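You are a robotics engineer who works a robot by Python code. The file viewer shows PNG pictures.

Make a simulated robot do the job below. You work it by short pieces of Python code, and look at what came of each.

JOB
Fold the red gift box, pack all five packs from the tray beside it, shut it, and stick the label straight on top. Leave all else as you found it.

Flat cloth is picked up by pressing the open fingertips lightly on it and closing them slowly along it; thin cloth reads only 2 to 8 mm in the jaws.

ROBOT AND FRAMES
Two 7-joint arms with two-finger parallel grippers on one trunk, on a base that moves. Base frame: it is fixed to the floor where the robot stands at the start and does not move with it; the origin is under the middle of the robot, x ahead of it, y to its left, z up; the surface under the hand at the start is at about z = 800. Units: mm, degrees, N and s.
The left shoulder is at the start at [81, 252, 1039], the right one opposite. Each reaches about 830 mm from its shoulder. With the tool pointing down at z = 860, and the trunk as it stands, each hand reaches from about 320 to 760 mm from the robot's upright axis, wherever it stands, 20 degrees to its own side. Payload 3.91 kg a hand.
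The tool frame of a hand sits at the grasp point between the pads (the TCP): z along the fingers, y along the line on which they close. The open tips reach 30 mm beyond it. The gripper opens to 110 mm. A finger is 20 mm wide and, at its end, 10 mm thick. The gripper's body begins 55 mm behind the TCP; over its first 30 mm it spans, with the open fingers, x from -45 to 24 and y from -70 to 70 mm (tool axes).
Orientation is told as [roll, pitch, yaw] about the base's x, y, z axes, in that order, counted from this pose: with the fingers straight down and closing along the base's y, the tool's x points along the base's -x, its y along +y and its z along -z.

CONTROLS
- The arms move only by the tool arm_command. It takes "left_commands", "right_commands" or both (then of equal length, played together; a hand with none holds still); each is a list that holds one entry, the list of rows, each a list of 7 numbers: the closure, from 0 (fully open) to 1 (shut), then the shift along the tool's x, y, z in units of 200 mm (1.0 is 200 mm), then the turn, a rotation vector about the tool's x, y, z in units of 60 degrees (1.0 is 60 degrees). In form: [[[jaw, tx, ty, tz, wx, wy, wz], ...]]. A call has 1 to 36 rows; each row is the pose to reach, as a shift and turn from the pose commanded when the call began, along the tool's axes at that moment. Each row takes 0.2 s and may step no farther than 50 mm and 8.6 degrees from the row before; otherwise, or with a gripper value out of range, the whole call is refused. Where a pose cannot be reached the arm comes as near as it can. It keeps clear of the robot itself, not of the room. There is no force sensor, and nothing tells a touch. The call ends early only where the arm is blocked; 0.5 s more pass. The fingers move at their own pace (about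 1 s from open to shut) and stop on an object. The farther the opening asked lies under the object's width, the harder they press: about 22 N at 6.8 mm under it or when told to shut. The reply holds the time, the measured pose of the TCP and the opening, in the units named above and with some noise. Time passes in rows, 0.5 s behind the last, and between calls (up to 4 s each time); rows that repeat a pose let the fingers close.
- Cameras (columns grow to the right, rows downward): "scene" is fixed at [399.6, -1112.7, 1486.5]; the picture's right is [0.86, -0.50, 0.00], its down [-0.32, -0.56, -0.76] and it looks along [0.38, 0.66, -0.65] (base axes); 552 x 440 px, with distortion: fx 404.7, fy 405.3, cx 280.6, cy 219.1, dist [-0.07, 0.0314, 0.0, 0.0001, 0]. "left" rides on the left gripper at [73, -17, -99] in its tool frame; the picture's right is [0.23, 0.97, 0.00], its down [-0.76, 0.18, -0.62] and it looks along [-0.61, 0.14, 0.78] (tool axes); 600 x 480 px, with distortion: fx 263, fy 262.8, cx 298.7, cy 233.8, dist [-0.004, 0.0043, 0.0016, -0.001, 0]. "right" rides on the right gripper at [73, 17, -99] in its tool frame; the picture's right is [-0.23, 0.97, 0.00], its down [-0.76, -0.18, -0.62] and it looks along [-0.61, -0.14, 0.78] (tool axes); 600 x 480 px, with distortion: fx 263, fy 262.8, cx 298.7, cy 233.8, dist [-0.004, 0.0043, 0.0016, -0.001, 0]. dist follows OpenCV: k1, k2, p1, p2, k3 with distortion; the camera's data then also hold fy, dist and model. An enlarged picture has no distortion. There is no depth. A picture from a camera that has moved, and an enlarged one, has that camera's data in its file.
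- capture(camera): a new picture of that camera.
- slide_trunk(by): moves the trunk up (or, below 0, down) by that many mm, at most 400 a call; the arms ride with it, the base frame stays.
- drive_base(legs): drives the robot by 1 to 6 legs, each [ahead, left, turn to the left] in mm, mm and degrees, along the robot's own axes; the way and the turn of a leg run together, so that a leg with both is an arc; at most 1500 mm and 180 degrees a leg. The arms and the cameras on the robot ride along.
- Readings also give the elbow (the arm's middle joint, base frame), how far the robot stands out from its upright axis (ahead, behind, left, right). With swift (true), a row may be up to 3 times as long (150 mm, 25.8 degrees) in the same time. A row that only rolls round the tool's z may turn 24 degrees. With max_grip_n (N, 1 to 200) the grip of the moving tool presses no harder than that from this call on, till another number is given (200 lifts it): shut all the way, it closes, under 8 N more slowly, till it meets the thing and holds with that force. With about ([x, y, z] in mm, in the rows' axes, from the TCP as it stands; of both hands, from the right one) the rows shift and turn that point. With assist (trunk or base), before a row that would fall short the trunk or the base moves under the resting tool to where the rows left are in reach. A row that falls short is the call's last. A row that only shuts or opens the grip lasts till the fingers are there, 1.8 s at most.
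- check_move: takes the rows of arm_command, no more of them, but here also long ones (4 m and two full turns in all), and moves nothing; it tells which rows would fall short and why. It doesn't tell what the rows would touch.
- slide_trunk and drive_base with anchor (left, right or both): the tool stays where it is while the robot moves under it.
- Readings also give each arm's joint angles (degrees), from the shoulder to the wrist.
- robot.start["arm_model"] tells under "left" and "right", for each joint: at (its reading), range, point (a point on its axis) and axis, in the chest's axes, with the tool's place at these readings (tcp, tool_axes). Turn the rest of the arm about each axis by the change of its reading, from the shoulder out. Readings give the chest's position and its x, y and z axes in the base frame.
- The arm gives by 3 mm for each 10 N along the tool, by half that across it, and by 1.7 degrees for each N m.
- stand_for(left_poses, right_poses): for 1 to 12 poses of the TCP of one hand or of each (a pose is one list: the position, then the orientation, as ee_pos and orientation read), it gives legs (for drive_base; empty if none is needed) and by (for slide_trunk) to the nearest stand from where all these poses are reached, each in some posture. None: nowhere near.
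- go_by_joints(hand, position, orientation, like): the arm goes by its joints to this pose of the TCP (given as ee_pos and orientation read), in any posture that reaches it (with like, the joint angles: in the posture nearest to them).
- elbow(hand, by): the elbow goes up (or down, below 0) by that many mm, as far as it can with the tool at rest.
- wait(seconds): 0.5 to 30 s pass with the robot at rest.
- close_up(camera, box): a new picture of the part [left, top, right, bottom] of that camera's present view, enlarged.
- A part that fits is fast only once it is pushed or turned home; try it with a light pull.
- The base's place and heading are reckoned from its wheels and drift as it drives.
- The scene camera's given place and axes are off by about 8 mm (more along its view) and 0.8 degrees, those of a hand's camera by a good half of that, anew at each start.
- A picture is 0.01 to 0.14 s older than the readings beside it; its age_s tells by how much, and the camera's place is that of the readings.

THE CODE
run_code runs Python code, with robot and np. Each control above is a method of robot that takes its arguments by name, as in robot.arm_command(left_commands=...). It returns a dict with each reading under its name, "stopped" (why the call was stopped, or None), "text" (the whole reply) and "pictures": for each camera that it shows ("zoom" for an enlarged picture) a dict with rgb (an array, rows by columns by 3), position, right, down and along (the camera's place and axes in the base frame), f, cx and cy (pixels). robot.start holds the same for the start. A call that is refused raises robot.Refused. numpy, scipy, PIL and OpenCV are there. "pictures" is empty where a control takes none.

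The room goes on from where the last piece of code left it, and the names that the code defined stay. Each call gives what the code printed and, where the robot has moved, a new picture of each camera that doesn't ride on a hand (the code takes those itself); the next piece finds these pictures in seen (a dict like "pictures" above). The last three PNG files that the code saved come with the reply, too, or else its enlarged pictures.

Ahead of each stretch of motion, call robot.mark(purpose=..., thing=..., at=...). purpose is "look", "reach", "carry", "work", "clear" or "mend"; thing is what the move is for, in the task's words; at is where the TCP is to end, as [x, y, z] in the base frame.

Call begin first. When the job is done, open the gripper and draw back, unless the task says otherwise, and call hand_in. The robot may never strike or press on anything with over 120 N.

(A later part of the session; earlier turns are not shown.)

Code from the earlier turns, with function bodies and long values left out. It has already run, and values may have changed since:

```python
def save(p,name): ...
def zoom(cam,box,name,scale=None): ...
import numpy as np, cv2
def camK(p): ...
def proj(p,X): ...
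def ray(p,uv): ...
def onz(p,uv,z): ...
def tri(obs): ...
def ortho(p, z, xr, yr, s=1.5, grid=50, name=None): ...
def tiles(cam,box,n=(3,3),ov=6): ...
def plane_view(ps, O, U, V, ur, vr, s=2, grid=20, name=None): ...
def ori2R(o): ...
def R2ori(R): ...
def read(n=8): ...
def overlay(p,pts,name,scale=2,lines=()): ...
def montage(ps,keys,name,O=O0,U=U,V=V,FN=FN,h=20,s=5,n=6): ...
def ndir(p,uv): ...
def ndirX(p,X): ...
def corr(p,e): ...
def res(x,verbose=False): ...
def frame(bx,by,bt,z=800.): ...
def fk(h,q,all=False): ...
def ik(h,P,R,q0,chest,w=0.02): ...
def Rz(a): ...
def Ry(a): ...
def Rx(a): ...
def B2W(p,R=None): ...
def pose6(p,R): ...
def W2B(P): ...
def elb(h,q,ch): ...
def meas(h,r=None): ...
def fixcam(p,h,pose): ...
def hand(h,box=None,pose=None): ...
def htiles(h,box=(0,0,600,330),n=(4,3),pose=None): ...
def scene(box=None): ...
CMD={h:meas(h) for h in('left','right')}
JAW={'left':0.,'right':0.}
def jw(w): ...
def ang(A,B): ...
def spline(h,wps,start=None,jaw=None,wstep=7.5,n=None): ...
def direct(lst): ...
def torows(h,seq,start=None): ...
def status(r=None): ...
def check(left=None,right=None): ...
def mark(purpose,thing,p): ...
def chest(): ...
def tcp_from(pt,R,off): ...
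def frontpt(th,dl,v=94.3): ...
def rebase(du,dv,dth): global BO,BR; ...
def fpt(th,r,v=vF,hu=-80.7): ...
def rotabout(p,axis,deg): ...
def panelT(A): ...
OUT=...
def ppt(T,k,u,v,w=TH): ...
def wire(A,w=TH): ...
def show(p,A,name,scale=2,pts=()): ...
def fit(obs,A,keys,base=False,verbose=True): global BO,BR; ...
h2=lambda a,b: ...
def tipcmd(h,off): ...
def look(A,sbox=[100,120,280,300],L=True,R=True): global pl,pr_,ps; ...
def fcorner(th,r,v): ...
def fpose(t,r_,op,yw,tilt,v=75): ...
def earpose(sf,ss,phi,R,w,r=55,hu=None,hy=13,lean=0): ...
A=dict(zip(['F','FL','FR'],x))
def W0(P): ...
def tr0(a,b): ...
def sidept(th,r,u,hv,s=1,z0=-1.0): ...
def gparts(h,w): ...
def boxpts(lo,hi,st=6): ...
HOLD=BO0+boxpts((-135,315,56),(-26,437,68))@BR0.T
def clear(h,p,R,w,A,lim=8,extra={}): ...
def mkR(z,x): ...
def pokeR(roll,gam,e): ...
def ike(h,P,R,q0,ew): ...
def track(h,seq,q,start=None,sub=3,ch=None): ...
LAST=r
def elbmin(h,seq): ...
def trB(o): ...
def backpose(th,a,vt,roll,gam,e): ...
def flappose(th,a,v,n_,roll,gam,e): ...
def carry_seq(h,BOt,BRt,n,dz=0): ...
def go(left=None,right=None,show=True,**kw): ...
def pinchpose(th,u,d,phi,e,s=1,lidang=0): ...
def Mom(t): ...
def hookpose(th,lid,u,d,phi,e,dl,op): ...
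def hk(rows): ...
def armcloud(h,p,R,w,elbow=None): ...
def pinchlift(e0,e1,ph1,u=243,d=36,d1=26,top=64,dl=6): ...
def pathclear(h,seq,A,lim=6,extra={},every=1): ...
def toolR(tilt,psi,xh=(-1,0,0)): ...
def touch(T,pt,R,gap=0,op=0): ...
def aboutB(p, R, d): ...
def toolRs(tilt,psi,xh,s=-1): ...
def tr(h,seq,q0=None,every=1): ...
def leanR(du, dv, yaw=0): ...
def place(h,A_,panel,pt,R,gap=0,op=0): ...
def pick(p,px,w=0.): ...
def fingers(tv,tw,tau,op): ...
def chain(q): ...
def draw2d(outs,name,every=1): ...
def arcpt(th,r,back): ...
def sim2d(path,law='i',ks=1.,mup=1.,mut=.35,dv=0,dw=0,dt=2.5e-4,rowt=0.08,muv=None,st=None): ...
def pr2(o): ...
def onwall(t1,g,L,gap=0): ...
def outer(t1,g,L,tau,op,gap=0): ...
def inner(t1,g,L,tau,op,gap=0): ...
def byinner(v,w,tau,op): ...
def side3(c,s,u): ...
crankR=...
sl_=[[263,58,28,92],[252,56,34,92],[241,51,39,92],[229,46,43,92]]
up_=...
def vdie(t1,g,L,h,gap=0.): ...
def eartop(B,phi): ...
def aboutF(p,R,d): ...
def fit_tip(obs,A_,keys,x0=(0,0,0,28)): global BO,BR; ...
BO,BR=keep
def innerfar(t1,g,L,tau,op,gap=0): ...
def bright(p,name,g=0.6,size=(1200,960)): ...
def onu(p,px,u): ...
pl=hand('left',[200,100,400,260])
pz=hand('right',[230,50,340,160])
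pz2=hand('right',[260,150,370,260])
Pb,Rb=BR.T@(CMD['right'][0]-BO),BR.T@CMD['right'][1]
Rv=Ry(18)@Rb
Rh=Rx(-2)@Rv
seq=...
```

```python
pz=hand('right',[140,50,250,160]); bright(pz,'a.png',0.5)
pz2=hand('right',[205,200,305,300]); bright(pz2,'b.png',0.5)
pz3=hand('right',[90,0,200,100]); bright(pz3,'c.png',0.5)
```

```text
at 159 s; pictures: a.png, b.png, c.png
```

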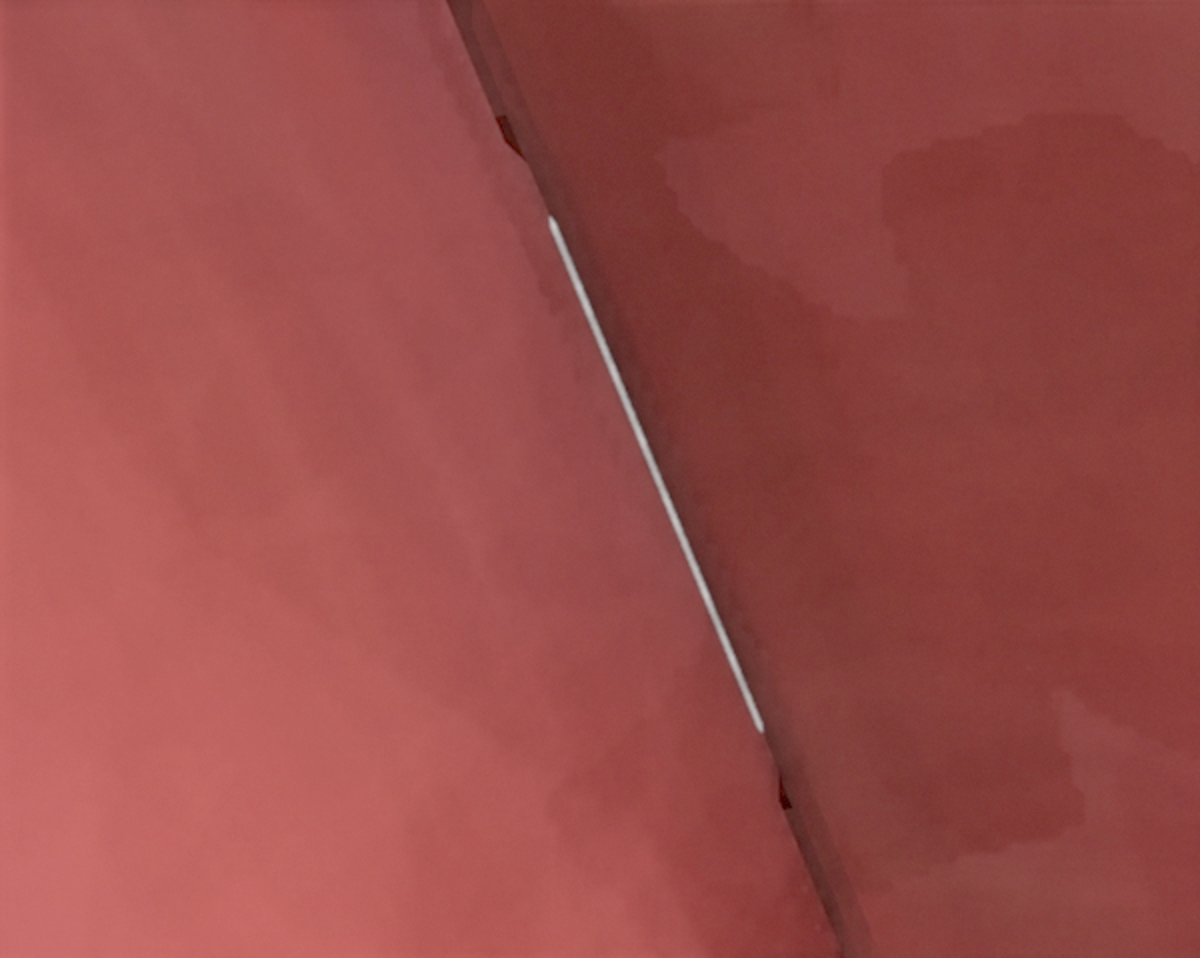

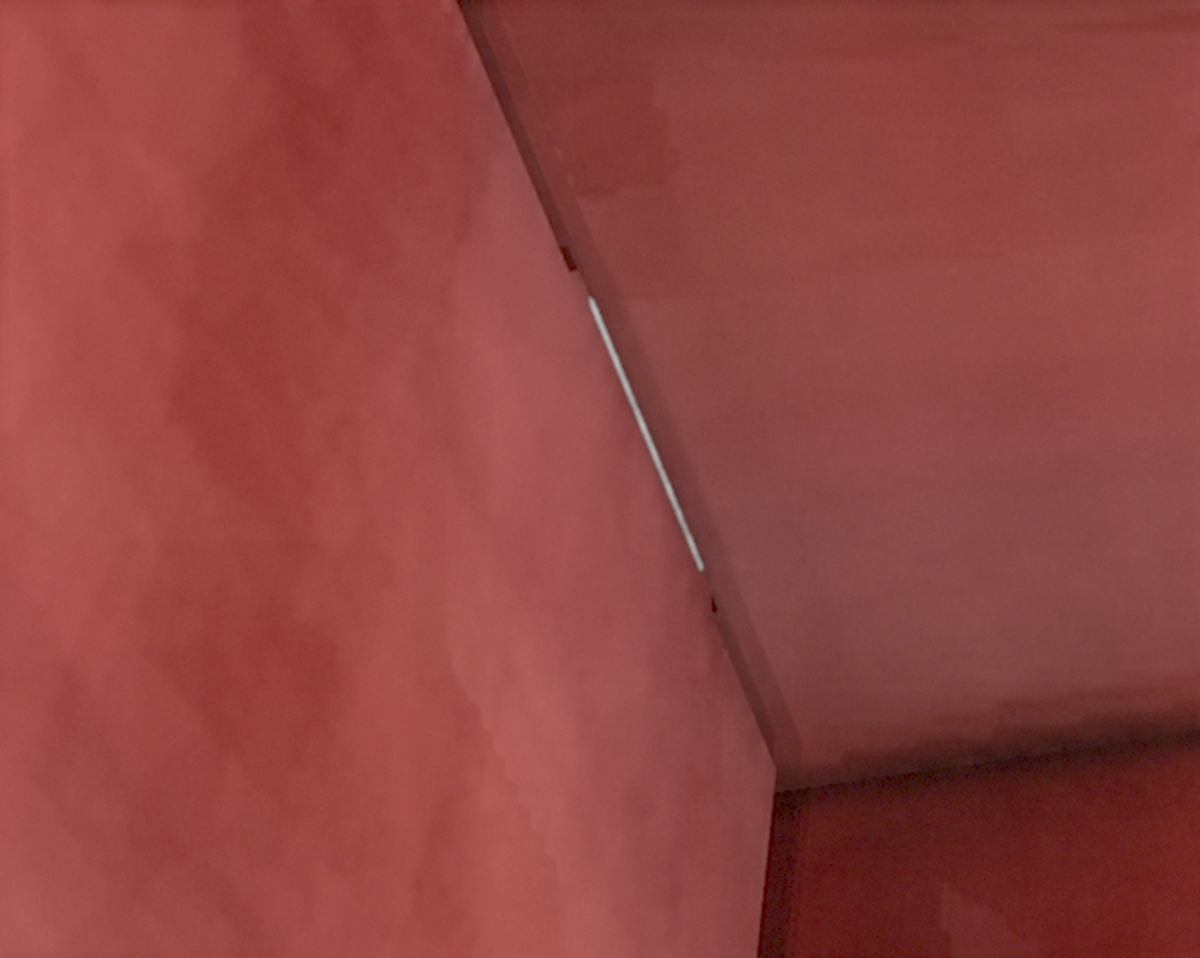

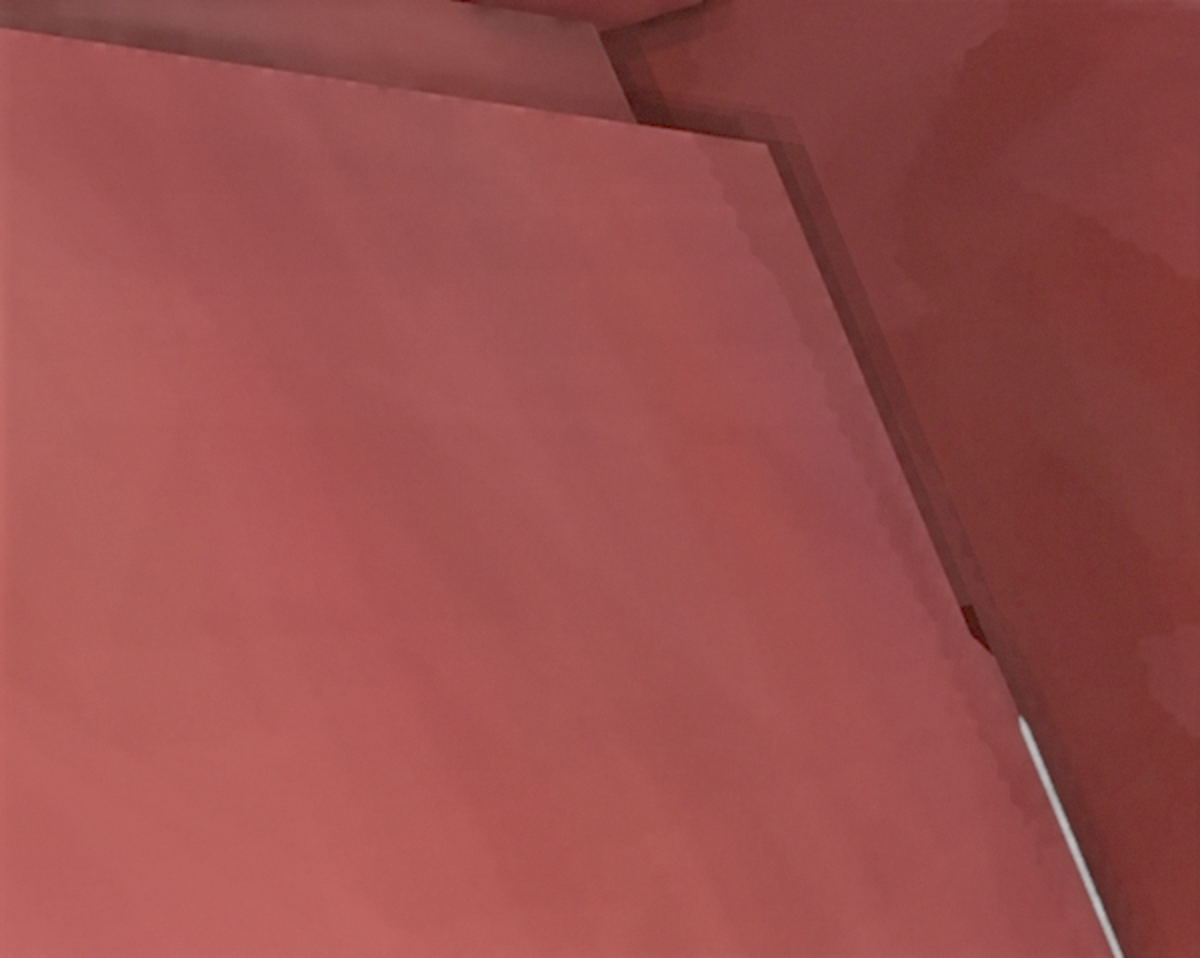

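```python
pzl=hand('left',[465,250,565,330]); bright(pzl,'a.png',1.0)
for px in [(768,145),(970,633),(995,655),(1022,717)]:
    print(px,[pick(pz3,h2(*px),w).round(1) for w in (2.4,)])
for px in [(497,116),(507,116),(553,217),(761,730),(781,809),(792,807),(505,140),(525,161)]:
    print(px,[pick(pz,h2(*px),w).round(1) for w in (2.4,)])
print(W2B(pz['position']))
```

```text
(768, 145) [array([ -76.3, -118.9,    2.4])]
(970, 633) [array([ -59.4, -119. ,    2.4])]
(995, 655) [array([ -58.4, -118.3,    2.4])]
(1022, 717) [array([ -56. , -118.3,    2.4])]
(497, 116) [array([ -60.4, -118.9,    2.4])]
(507, 116) [array([ -60.3, -118.4,    2.4])]
(553, 217) [array([ -56. , -118.2,    2.4])]
(761, 730) [array([ -30.5, -118.5,    2.4])]
(781, 809) [array([ -26.1, -119.2,    2.4])]
(792, 807) [array([ -26.1, -118.6,    2.4])]
(505, 140) [array([ -59.4, -119. ,    2.4])]
(525, 161) [array([ -58.4, -118.5,    2.4])]
[-62.76 -68.55 132.58]
at 159 s; pictures: a.png
```

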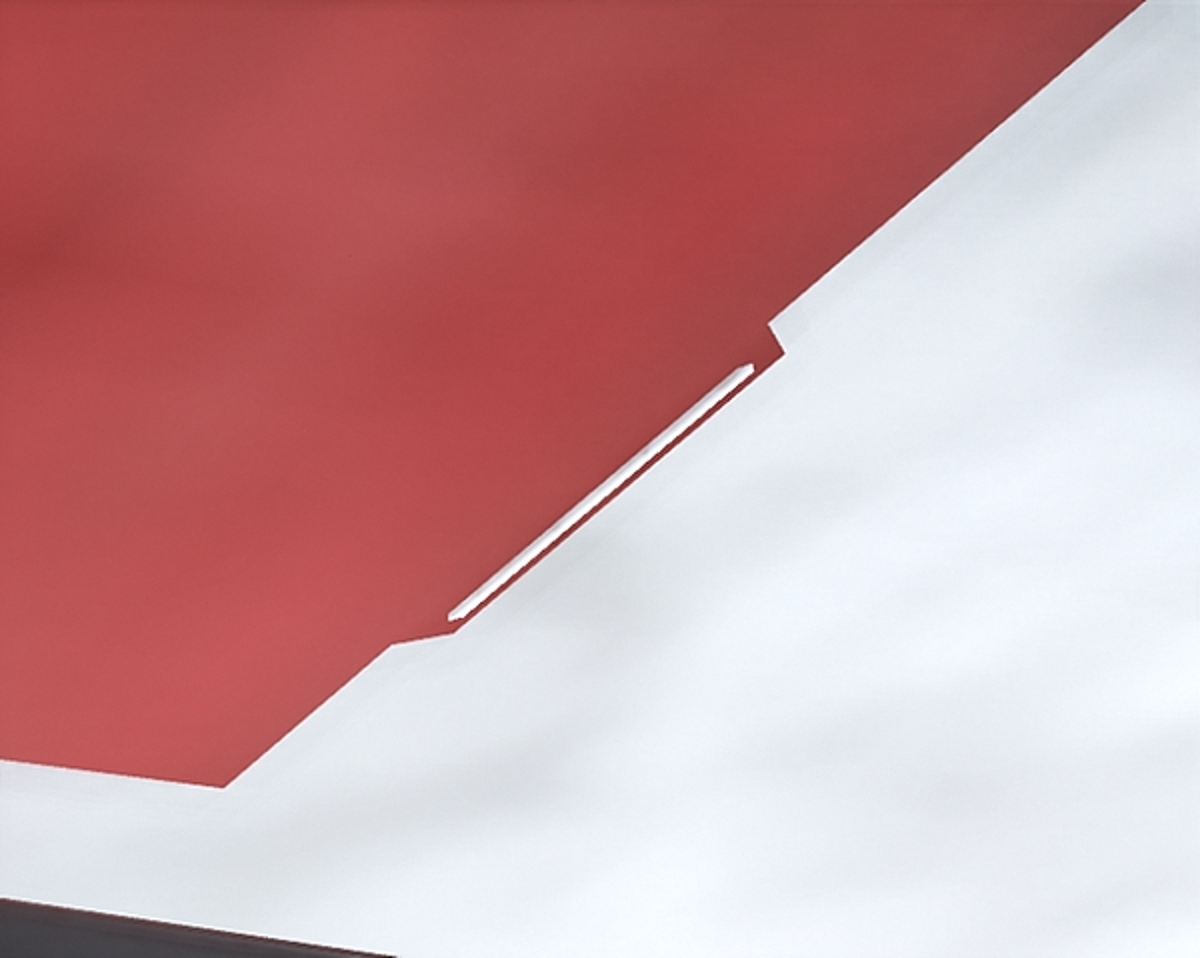

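```python
for px in [(768,323),(785,353),(455,633),(392,644),(225,787),(752,368),(450,618),(600,488),(600,497),(600,509)]:
    print(px,pick(pzl,h2(*px),2.4).round(2))
print(W2B(pzl['position']))
pq=hand('right',[176,60,200,88]); bright(pq,'a.png',0.5)
pq2=hand('right',[200,125,224,153]); bright(pq2,'b.png',0.5)
pq3=hand('right',[0,70,120,190]); bright(pq3,'c.png',0.7)
```

```text
(768, 323) [ 27.78 297.33   2.4 ]
(785, 353) [ 29.78 300.32   2.4 ]
(455, 633) [ 57.74 300.38   2.4 ]
(392, 644) [ 59.7  297.22   2.4 ]
(225, 787) [ 76.2 297.2   2.4]
(752, 368) [ 31.37 299.44   2.4 ]
(450, 618) [ 56.45 298.96   2.4 ]
(600, 488) [ 43.02 298.8    2.4 ]
(600, 497) [ 43.77 299.43   2.4 ]
(600, 509) [ 44.77 300.28   2.4 ]
[-71.63 108.23 127.92]
at 159 s; pictures: a.png, b.png, c.png
```

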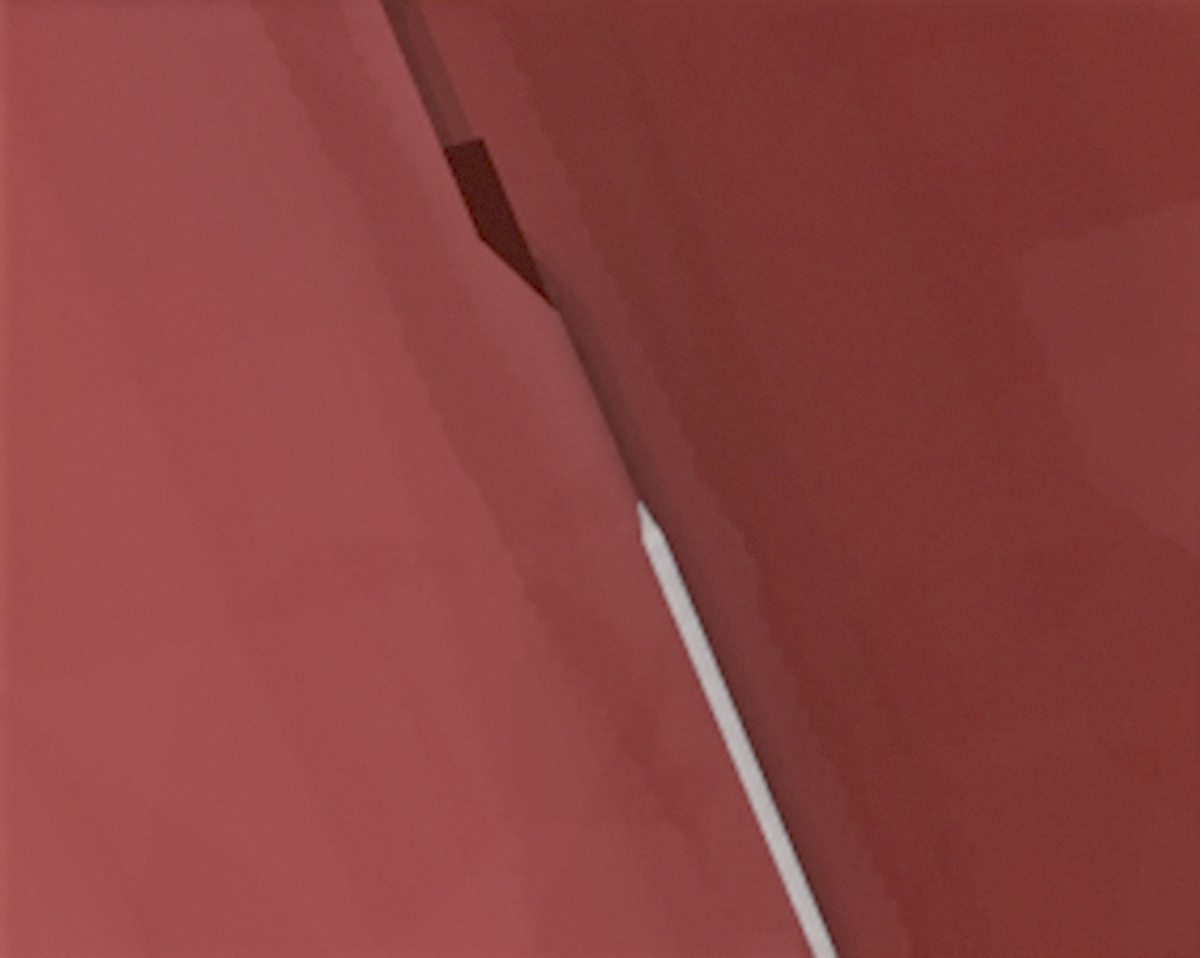

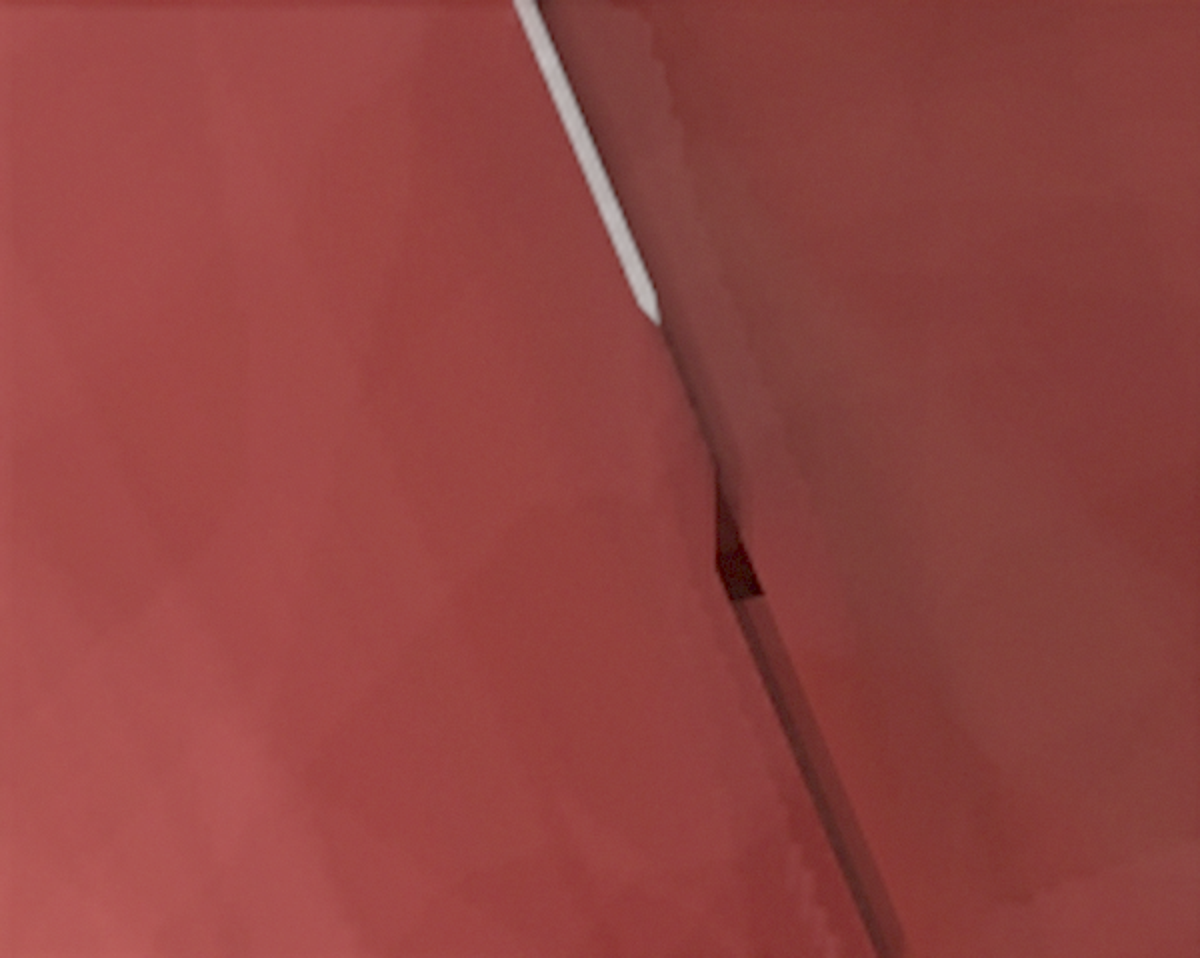

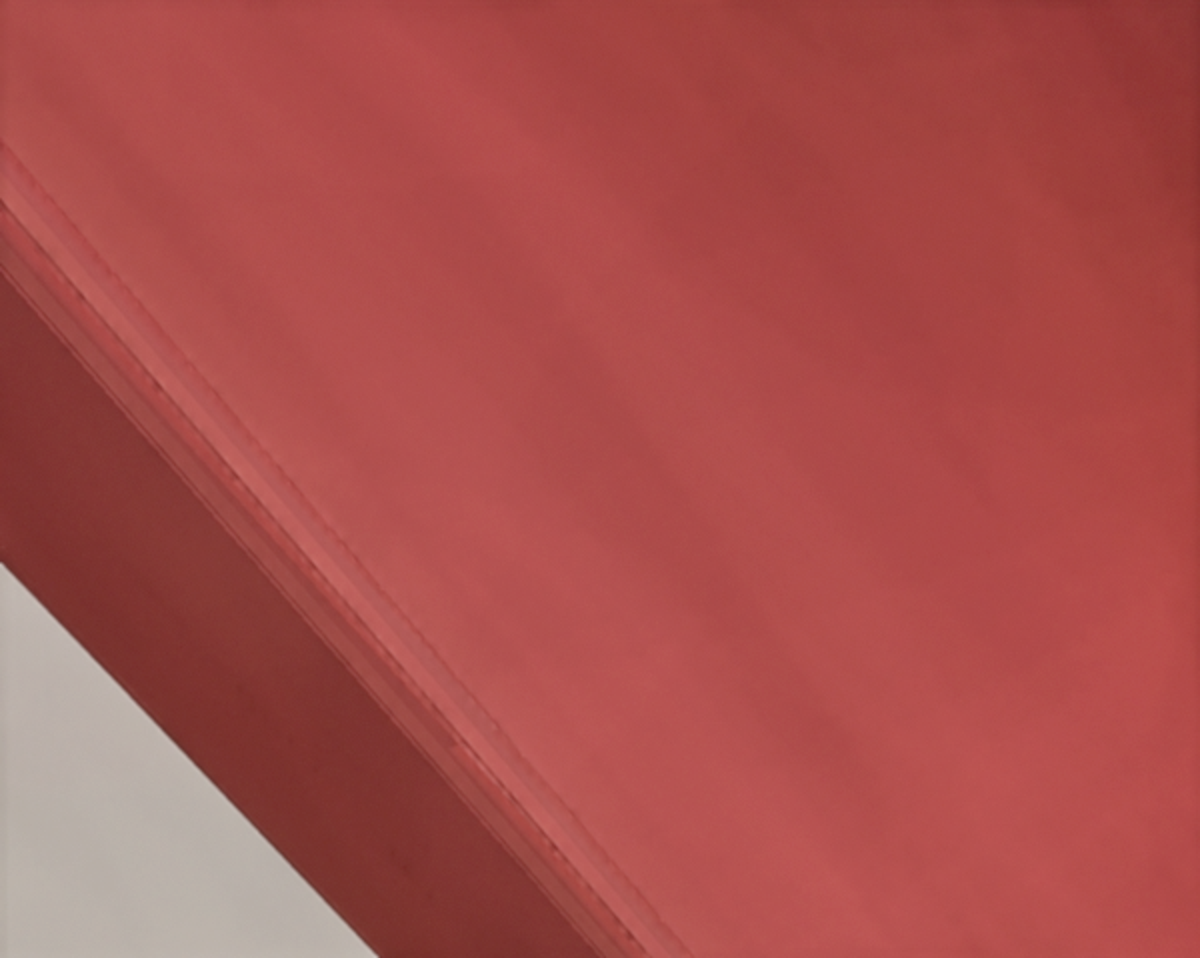

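```python
def onv(p,px,v0):
    t,v=ray(p,np.array(px,float)); t=W2B(t); v=BR.T@v[0]; return t+v*(v0-t[1])/v[1]
e=pick(pq,h2(557,308),2.4); print('edge',e)
for px in [(483,238),(445,148),(640,500),(643,540),(665,540),(810,955),(838,955)]: print(px,onv(pq,h2(*px),e[1]).round(2))
e=pick(pq2,h2(717,465),2.4); print('edge',e)
for px in [(716,565),(730,600),(660,325),(515,3),(538,3)]: print(px,onv(pq2,h2(*px),e[1]).round(2))
print(LAST.keys()); print(LAST['text'])
```

```text
edge [ -58.34 -118.37    2.4 ]
(483, 238) [ -59.34 -118.37    3.93]
(445, 148) [ -60.38 -118.37    3.94]
(640, 500) [ -56.02 -118.37    2.29]
(643, 540) [ -55.6  -118.37    2.77]
(665, 540) [ -55.49 -118.37    1.99]
(810, 955) [ -50.44 -118.37    2.98]
(838, 955) [ -50.25 -118.37    1.96]
edge [ -28.12 -118.42    2.4 ]
(716, 565) [ -27.12 -118.42    4.12]
(730, 600) [ -26.56 -118.42    4.14]
(660, 325) [ -30.34 -118.42    2.35]
(515, 3) [ -35.44 -118.42    2.78]
(538, 3) [ -35.17 -118.42    1.88]
dict_keys(['stopped', 'text', 'time', 'left_ee_pos', 'left_orientation', 'left_width', 'left_joint angles', 'left_elbow', 'right_ee_pos', 'right_orientation', 'right_width', 'right_joint angles', 'right_elbow', "right joints allow a turn about the tool's z of", 'trunk travel left (down, up)', 'robot x, y, heading', 'stands out', 'chest position', 'chest axes', 'pictures'])
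time: 159.2
left_ee_pos: [576.6, -183.9, 832.8]
left_orientation: [0.0, -0.2, 16.0]
left_width: 2.8
left_joint angles: [144.6, 33.1, -118.9, 123.1, -83.5, 66.5, -91.6]
left_elbow: [464.2, 77.7, 1143.4]
right_ee_pos: [651.1, -382.6, 833.6]
right_orientation: [-0.3, -0.7, 16.5]
right_width: 100.6
right_joint angles: [121.3, 27.3, -92.5, 111.4, 86.8, -87.8, 79.3]
right_elbow: [652.3, -689.9, 1037.8]
right joints allow a turn about the tool's z of: [90.0, -250.0]
trunk travel left (down, up): [-308.0, 206.0]
robot x, y, heading: [195.9, -395.2, 11.7]
stands out: [495.0, 315.0, 485.0, 438.0]
chest position: [255.3, -387.2, 1058.2]
chest axes: [[0.8215, 0.1688, -0.5446], [-0.2005, 0.9797, 0.0013], [0.5338, 0.1082, 0.8387]]
at 159 s; pictures: none, as the robot has not moved
```

```python
H=(HOLD-BO)@BR; print(H.min(0).round(0),H.max(0).round(0))
A.update(L=0,iL=0,FR=89,BR=89); print(A)
U=18
hov=side3([303,14,1.6,92],1,U); print(hov)
Rl=BR.T@CMD['left'][1]; print(Rl.round(2))
seq=spline('left',[((0.3,127,42),Rl,jw(22),8),((2,128,85),Rl,jw(26),30),((6,140,122),Rl,jw(40),30),((12,200,124),Rl,jw(75),40),((U,250,95),hov[1],jw(92),35),hov+(25,)])
A1=dict(A,FL=85,BL=76)
print(len(seq),pathclear('left',seq[2:],A1,10)); elbmin('left',seq); check(left=seq)
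path=[[301.5,6,1.6,92]]+crankR+sl_+up_
s2=direct([side3(c,1,U) for c in path]); print(pathclear('left',s2,A1,12)); elbmin('left',seq+s2)
```

```text
[-108.  303.   56.] [ 10. 434.  68.]
{'F': 89, 'FL': 88, 'FR': 89, 'fL': np.float64(34.8461311434035), 'B': 89, 'lid': np.float64(-23.580412749057935), 'fR': 0, 'BL': 88, 'BR': 89, 'R': 90, 'iR': 180, 'L': 0, 'iL': 0}
(array([ 18.  , 257.86,  45.27]), array([[-1.  ,  0.  ,  0.  ],
       [ 0.  ,  1.  , -0.03],
       [ 0.  , -0.03, -1.  ]]), 0.1636363636363637)
[[-1. -0.  0.]
 [ 0.  1.  0.]
 [ 0.  0. -1.]]
10 {'tip/FL': (7.0, 0), 'tip/BL': (-5.0, 0), 'fing/FL': (7.9, 0), 'fing/BL': (1.6, 0), 'tip/holder': (6.1, 6), 'fing/holder': (5.0, 7)}
elbow min w 318.0 end [-123.  525.  318.] q min [ 145.   34. -123.  123.  -85.   67. -113.] max [ 155.   59. -113.  126.  -71.   79.  -92.]
every row is in reach
{'tip/table': (-1.5, 1), 'tip/iL': (-3.8, 3), 'tip/L': (-1.0, 5), 'tip/sL': (0.8, 1), 'fing/holder': (5.1, 0), 'clamp/holder': (2.8, 1), 'tip/holder': (10.4, 8)}
elbow min w 275.0 end [-88. 478. 352.] q min [ 142.   34. -124.  123.  -87.   43. -140.] max [ 155.   74. -109.  126.  -53.   79.  -92.]
at 159 s; pictures: scene
```

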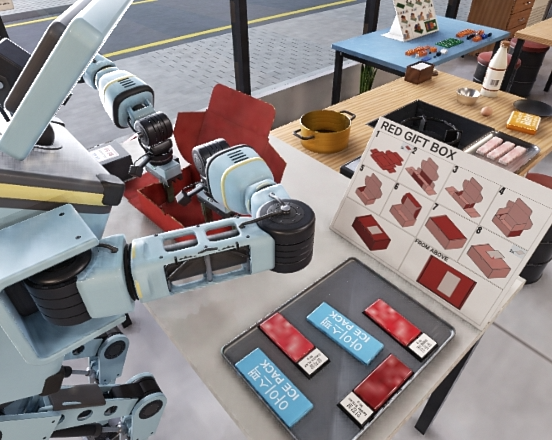

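```python
seq=spline('left',[((0.3,126,42),Rl,jw(26),8),((0.3,122,85),Rl,jw(34),25),((4,130,122),Rl,jw(46),30),((12,195,126),Rl,jw(75),40),((U,252,108),hov[1],jw(92),30)])
mark('reach','red gift box: left side panel',(U,252,108))
go(left=seq)
look(A1,[70,110,240,270],R=False)
pq=hand('right',[176,60,200,88]); bright(pq,'c.png',0.5)
```

```text
["left joints allow a turn about the tool's z of: [60.0, -290.0]"]
left at [ 16.6 253.2 107. ] err [-1.4  1.2 -1. ] rot [ 0.1  0.1 -0.3] w 91.4 q [ 149.   60. -110.  125.  -78.   83. -113.] elb [-127.  530.  319.]
right at [ 19.5 -83.2  32.6] err [ 2.5 -0.2  9.6] rot [ 1.9 -0.5  0.6] w 99.7 q [121.  27. -92. 111.  87. -88.  79.] elb [ -64. -380.  236.]
t 161.5 stopped None chest [255.9, -385.4, 1058.7]
at 161 s; pictures: scene, a.png, b.png, c.png
```

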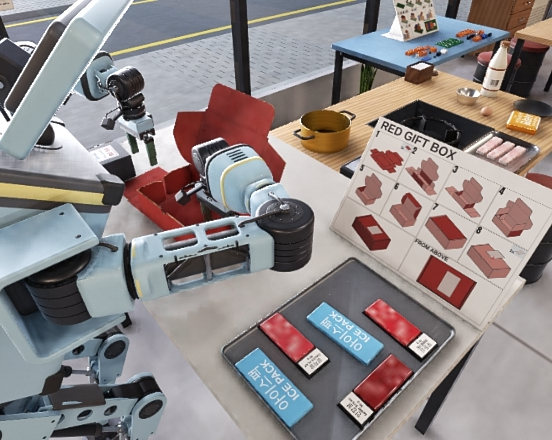

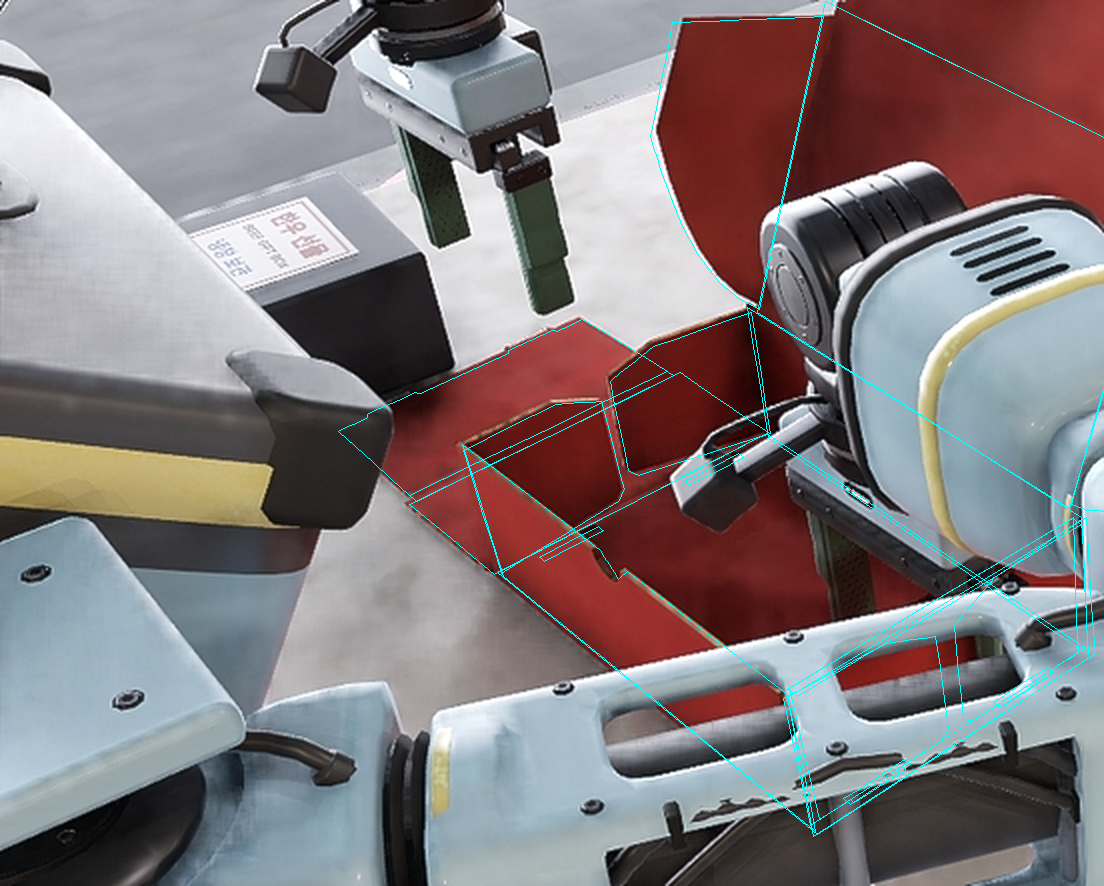

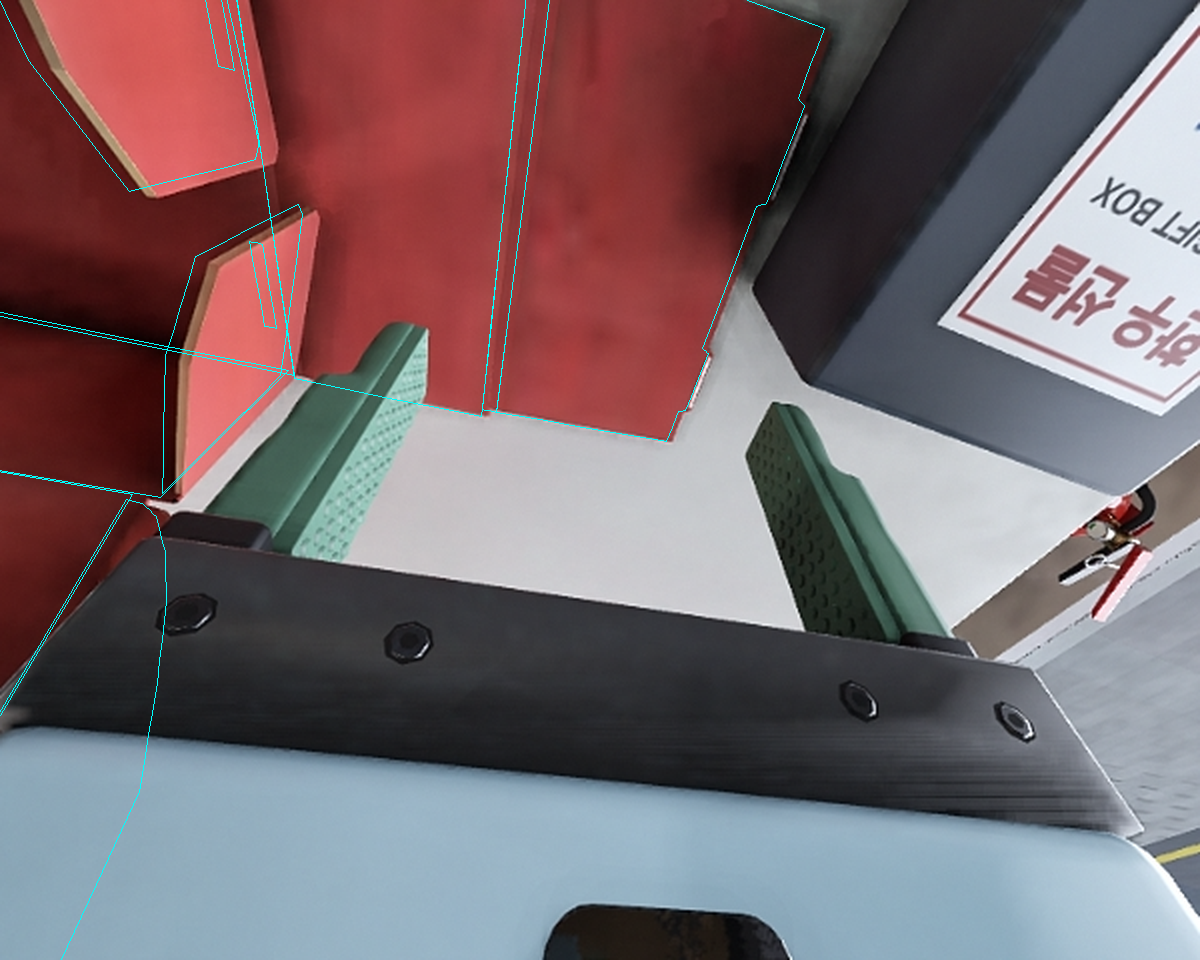

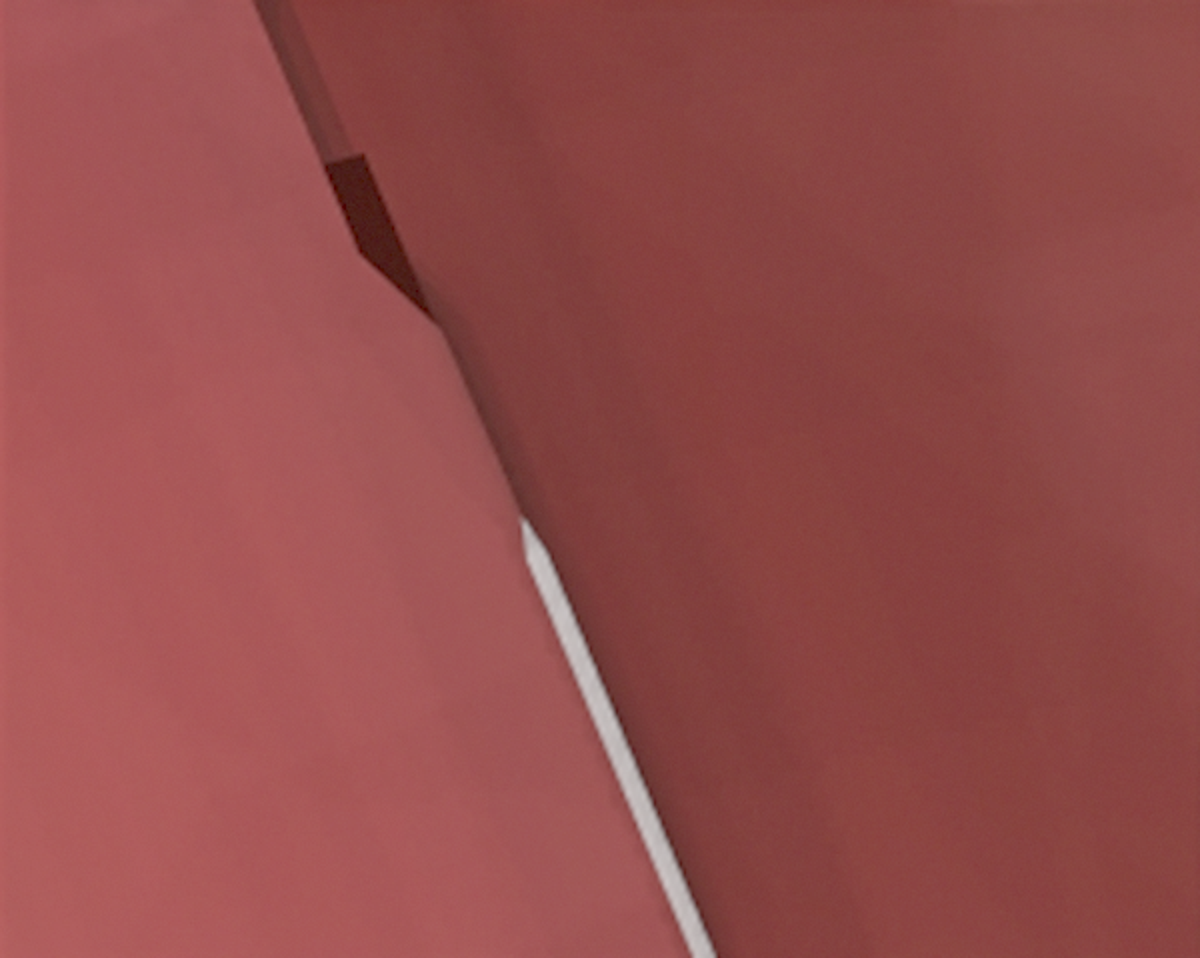

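```python
print('holder bottom',pick(pl,h2(753,287),0).round(1),'top',pick(pl,h2(808,383),67).round(1),pick(pl,h2(1113,492),67).round(1), pick(pl,h2(910,0),0).round(1))
for px in [(829,29),(673,441),(752,237),(708,349),(486,414),(498,411)]: print(px,pick(pl,h2(*px),2.4).round(1))
print({k:np.round(v,1).tolist() for k,v in OUT.items()})
```

```text
holder bottom [ -0.3 306.4   0. ] top [  3.3 310.4  67. ] [ 16.5 425.5  67. ] [-87.3 316.9   0. ]
(829, 29) [-76.2 297.    2.4]
(673, 441) [ 74.8 298.3   2.4]
(752, 237) [-17.6 298.1   2.4]
(708, 349) [ 27.2 298.    2.4]
(486, 414) [ 81.  212.    2.4]
(498, 411) [ 78.1 217.1   2.4]
{'base': [[[-81.5, -128.5], [81.5, -128.5], [81.5, 128.5], [-81.5, 128.5]], [[26.3, 119.6], [60.2, 119.6], [60.2, 124.2], [26.3, 124.2]], [[26.3, -119.6], [60.2, -119.6], [60.2, -124.2], [26.3, -124.2]], [[-26.3, 119.6], [-60.2, 119.6], [-60.2, 124.2], [-26.3, 124.2]], [[-26.3, -119.6], [-60.2, -119.6], [-60.2, -124.2], [-26.3, -124.2]]], 'F': [[[-81.5, -125.6], [-162.6, -125.6], [-162.6, -10.5], [-152.0, 0.0], [-162.6, 10.5], [-162.6, 125.6], [-81.5, 125.6]]], 'B': [[[81.5, -125.6], [163.0, -125.6], [163.0, 125.6], [81.5, 125.6]]], 'lid': [[[163.0, -117.6], [323.0, -117.6], [323.0, 117.6], [163.0, 117.6]]], 'tuck': [[[323, -113], [380, -113], [393, -107], [398, -93], [398, 93], [393, 107], [380, 113], [323, 113]]], 'FL': [[[-85.0, 125.3], [-85.0, 198.0], [-89.5, 202.7], [-144.8, 202.7], [-157.0, 178.0], [-160.3, 125.3]]], 'BL': [[[85.0, 125.3], [85.0, 198.0], [89.5, 202.7], [144.8, 202.7], [157.0, 178.0], [160.3, 125.3]]], 'fL': [[[165.0, 117.6], [167.0, 128.0], [172.0, 140.0], [183.0, 154.0], [196.0, 166.0], [214.0, 178.0], [233.0, 189.0], [290.6, 189.0], [316.0, 117.6]]], 'L': [[[-83.0, 128.5], [-83.0, 210.0], [83.0, 210.0], [83.0, 128.5]]], 'sL':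 [[[-79.0, 210.0], [-79.0, 216.5], [79.0, 216.5], [79.0, 210.0]]], 'iL': [[[-79.0, 216.5], [-76.0, 295.7], [-59.0, 295.7], [-57.5, 298.7], [-29.0, 298.7], [-27.5, 295.7], [27.5, 295.7], [29.0, 298.7], [57.5, 298.7], [59.0, 295.7], [76.0, 295.7], [79.0, 216.5]]], 'FR': [[[-85.0, -125.3], [-85.0, -198.0], [-89.5, -202.7], [-144.8, -202.7], [-157.0, -178.0], [-160.3, -125.3]]], 'BR': [[[85.0, -125.3], [85.0, -198.0], [89.5, -202.7], [144.8, -202.7], [157.0, -178.0], [160.3, -125.3]]], 'fR': [[[165.0, -117.6], [167.0, -128.0], [172.0, -140.0], [183.0, -154.0], [196.0, -166.0], [214.0, -178.0], [233.0, -189.0], [290.6, -189.0], [316.0, -117.6]]], 'R': [[[-83.0, -128.5], [-83.0, -210.0], [83.0, -210.0], [83.0, -128.5]]], 'sR': [[[-79.0, -210.0], [-79.0, -216.5], [79.0, -216.5], [79.0, -210.0]]], 'iR': [[[-79.0, -216.5], [-76.0, -295.7], [-59.0, -295.7], [-57.5, -298.7], [-29.0, -298.7], [-27.5, -295.7], [27.5, -295.7], [29.0, -298.7], [57.5, -298.7], [59.0, -295.7], [76.0, -295.7], [79.0, -216.5]]]}
at 161 s; pictures: none, as the robot has not moved
```

```python
rebase(0,1.3,0)
U=19.5
hov=side3([301,7,1.6,92],1,U)
seq=spline('left',[((U,255,75),hov[1],jw(92),25),hov+(15,)])
sr=[CMD['right']+(jw(91),)]
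mark('reach','red gift box: left side panel',hov[0])
go(left=seq,right=sr)
look(A1,[70,110,240,270])
```

```text
["left joints allow a turn about the tool's z of: [60.0, -280.0]", "right joints allow a turn about the tool's z of: [90.0, -250.0]"]
left at [ 17.6 256.2  38.3] err [-1.9  0.3  0. ] rot [-0.1 -0.1 -0.4] w 91.4 q [ 141.   60. -115.  126.  -88.   76. -112.] elb [-118.  529.  294.]
right at [ 19.6 -81.8  31.9] err [2.6 2.5 8.9] rot [ 2.3 -0.8  0.4] w 93.0 q [121.  27. -92. 111.  87. -87.  80.] elb [ -64. -381.  236.]
t 163.2 stopped None chest [256.3, -384.0, 1059.7]
at 163 s; pictures: scene, a.png, b.png, c.png
```

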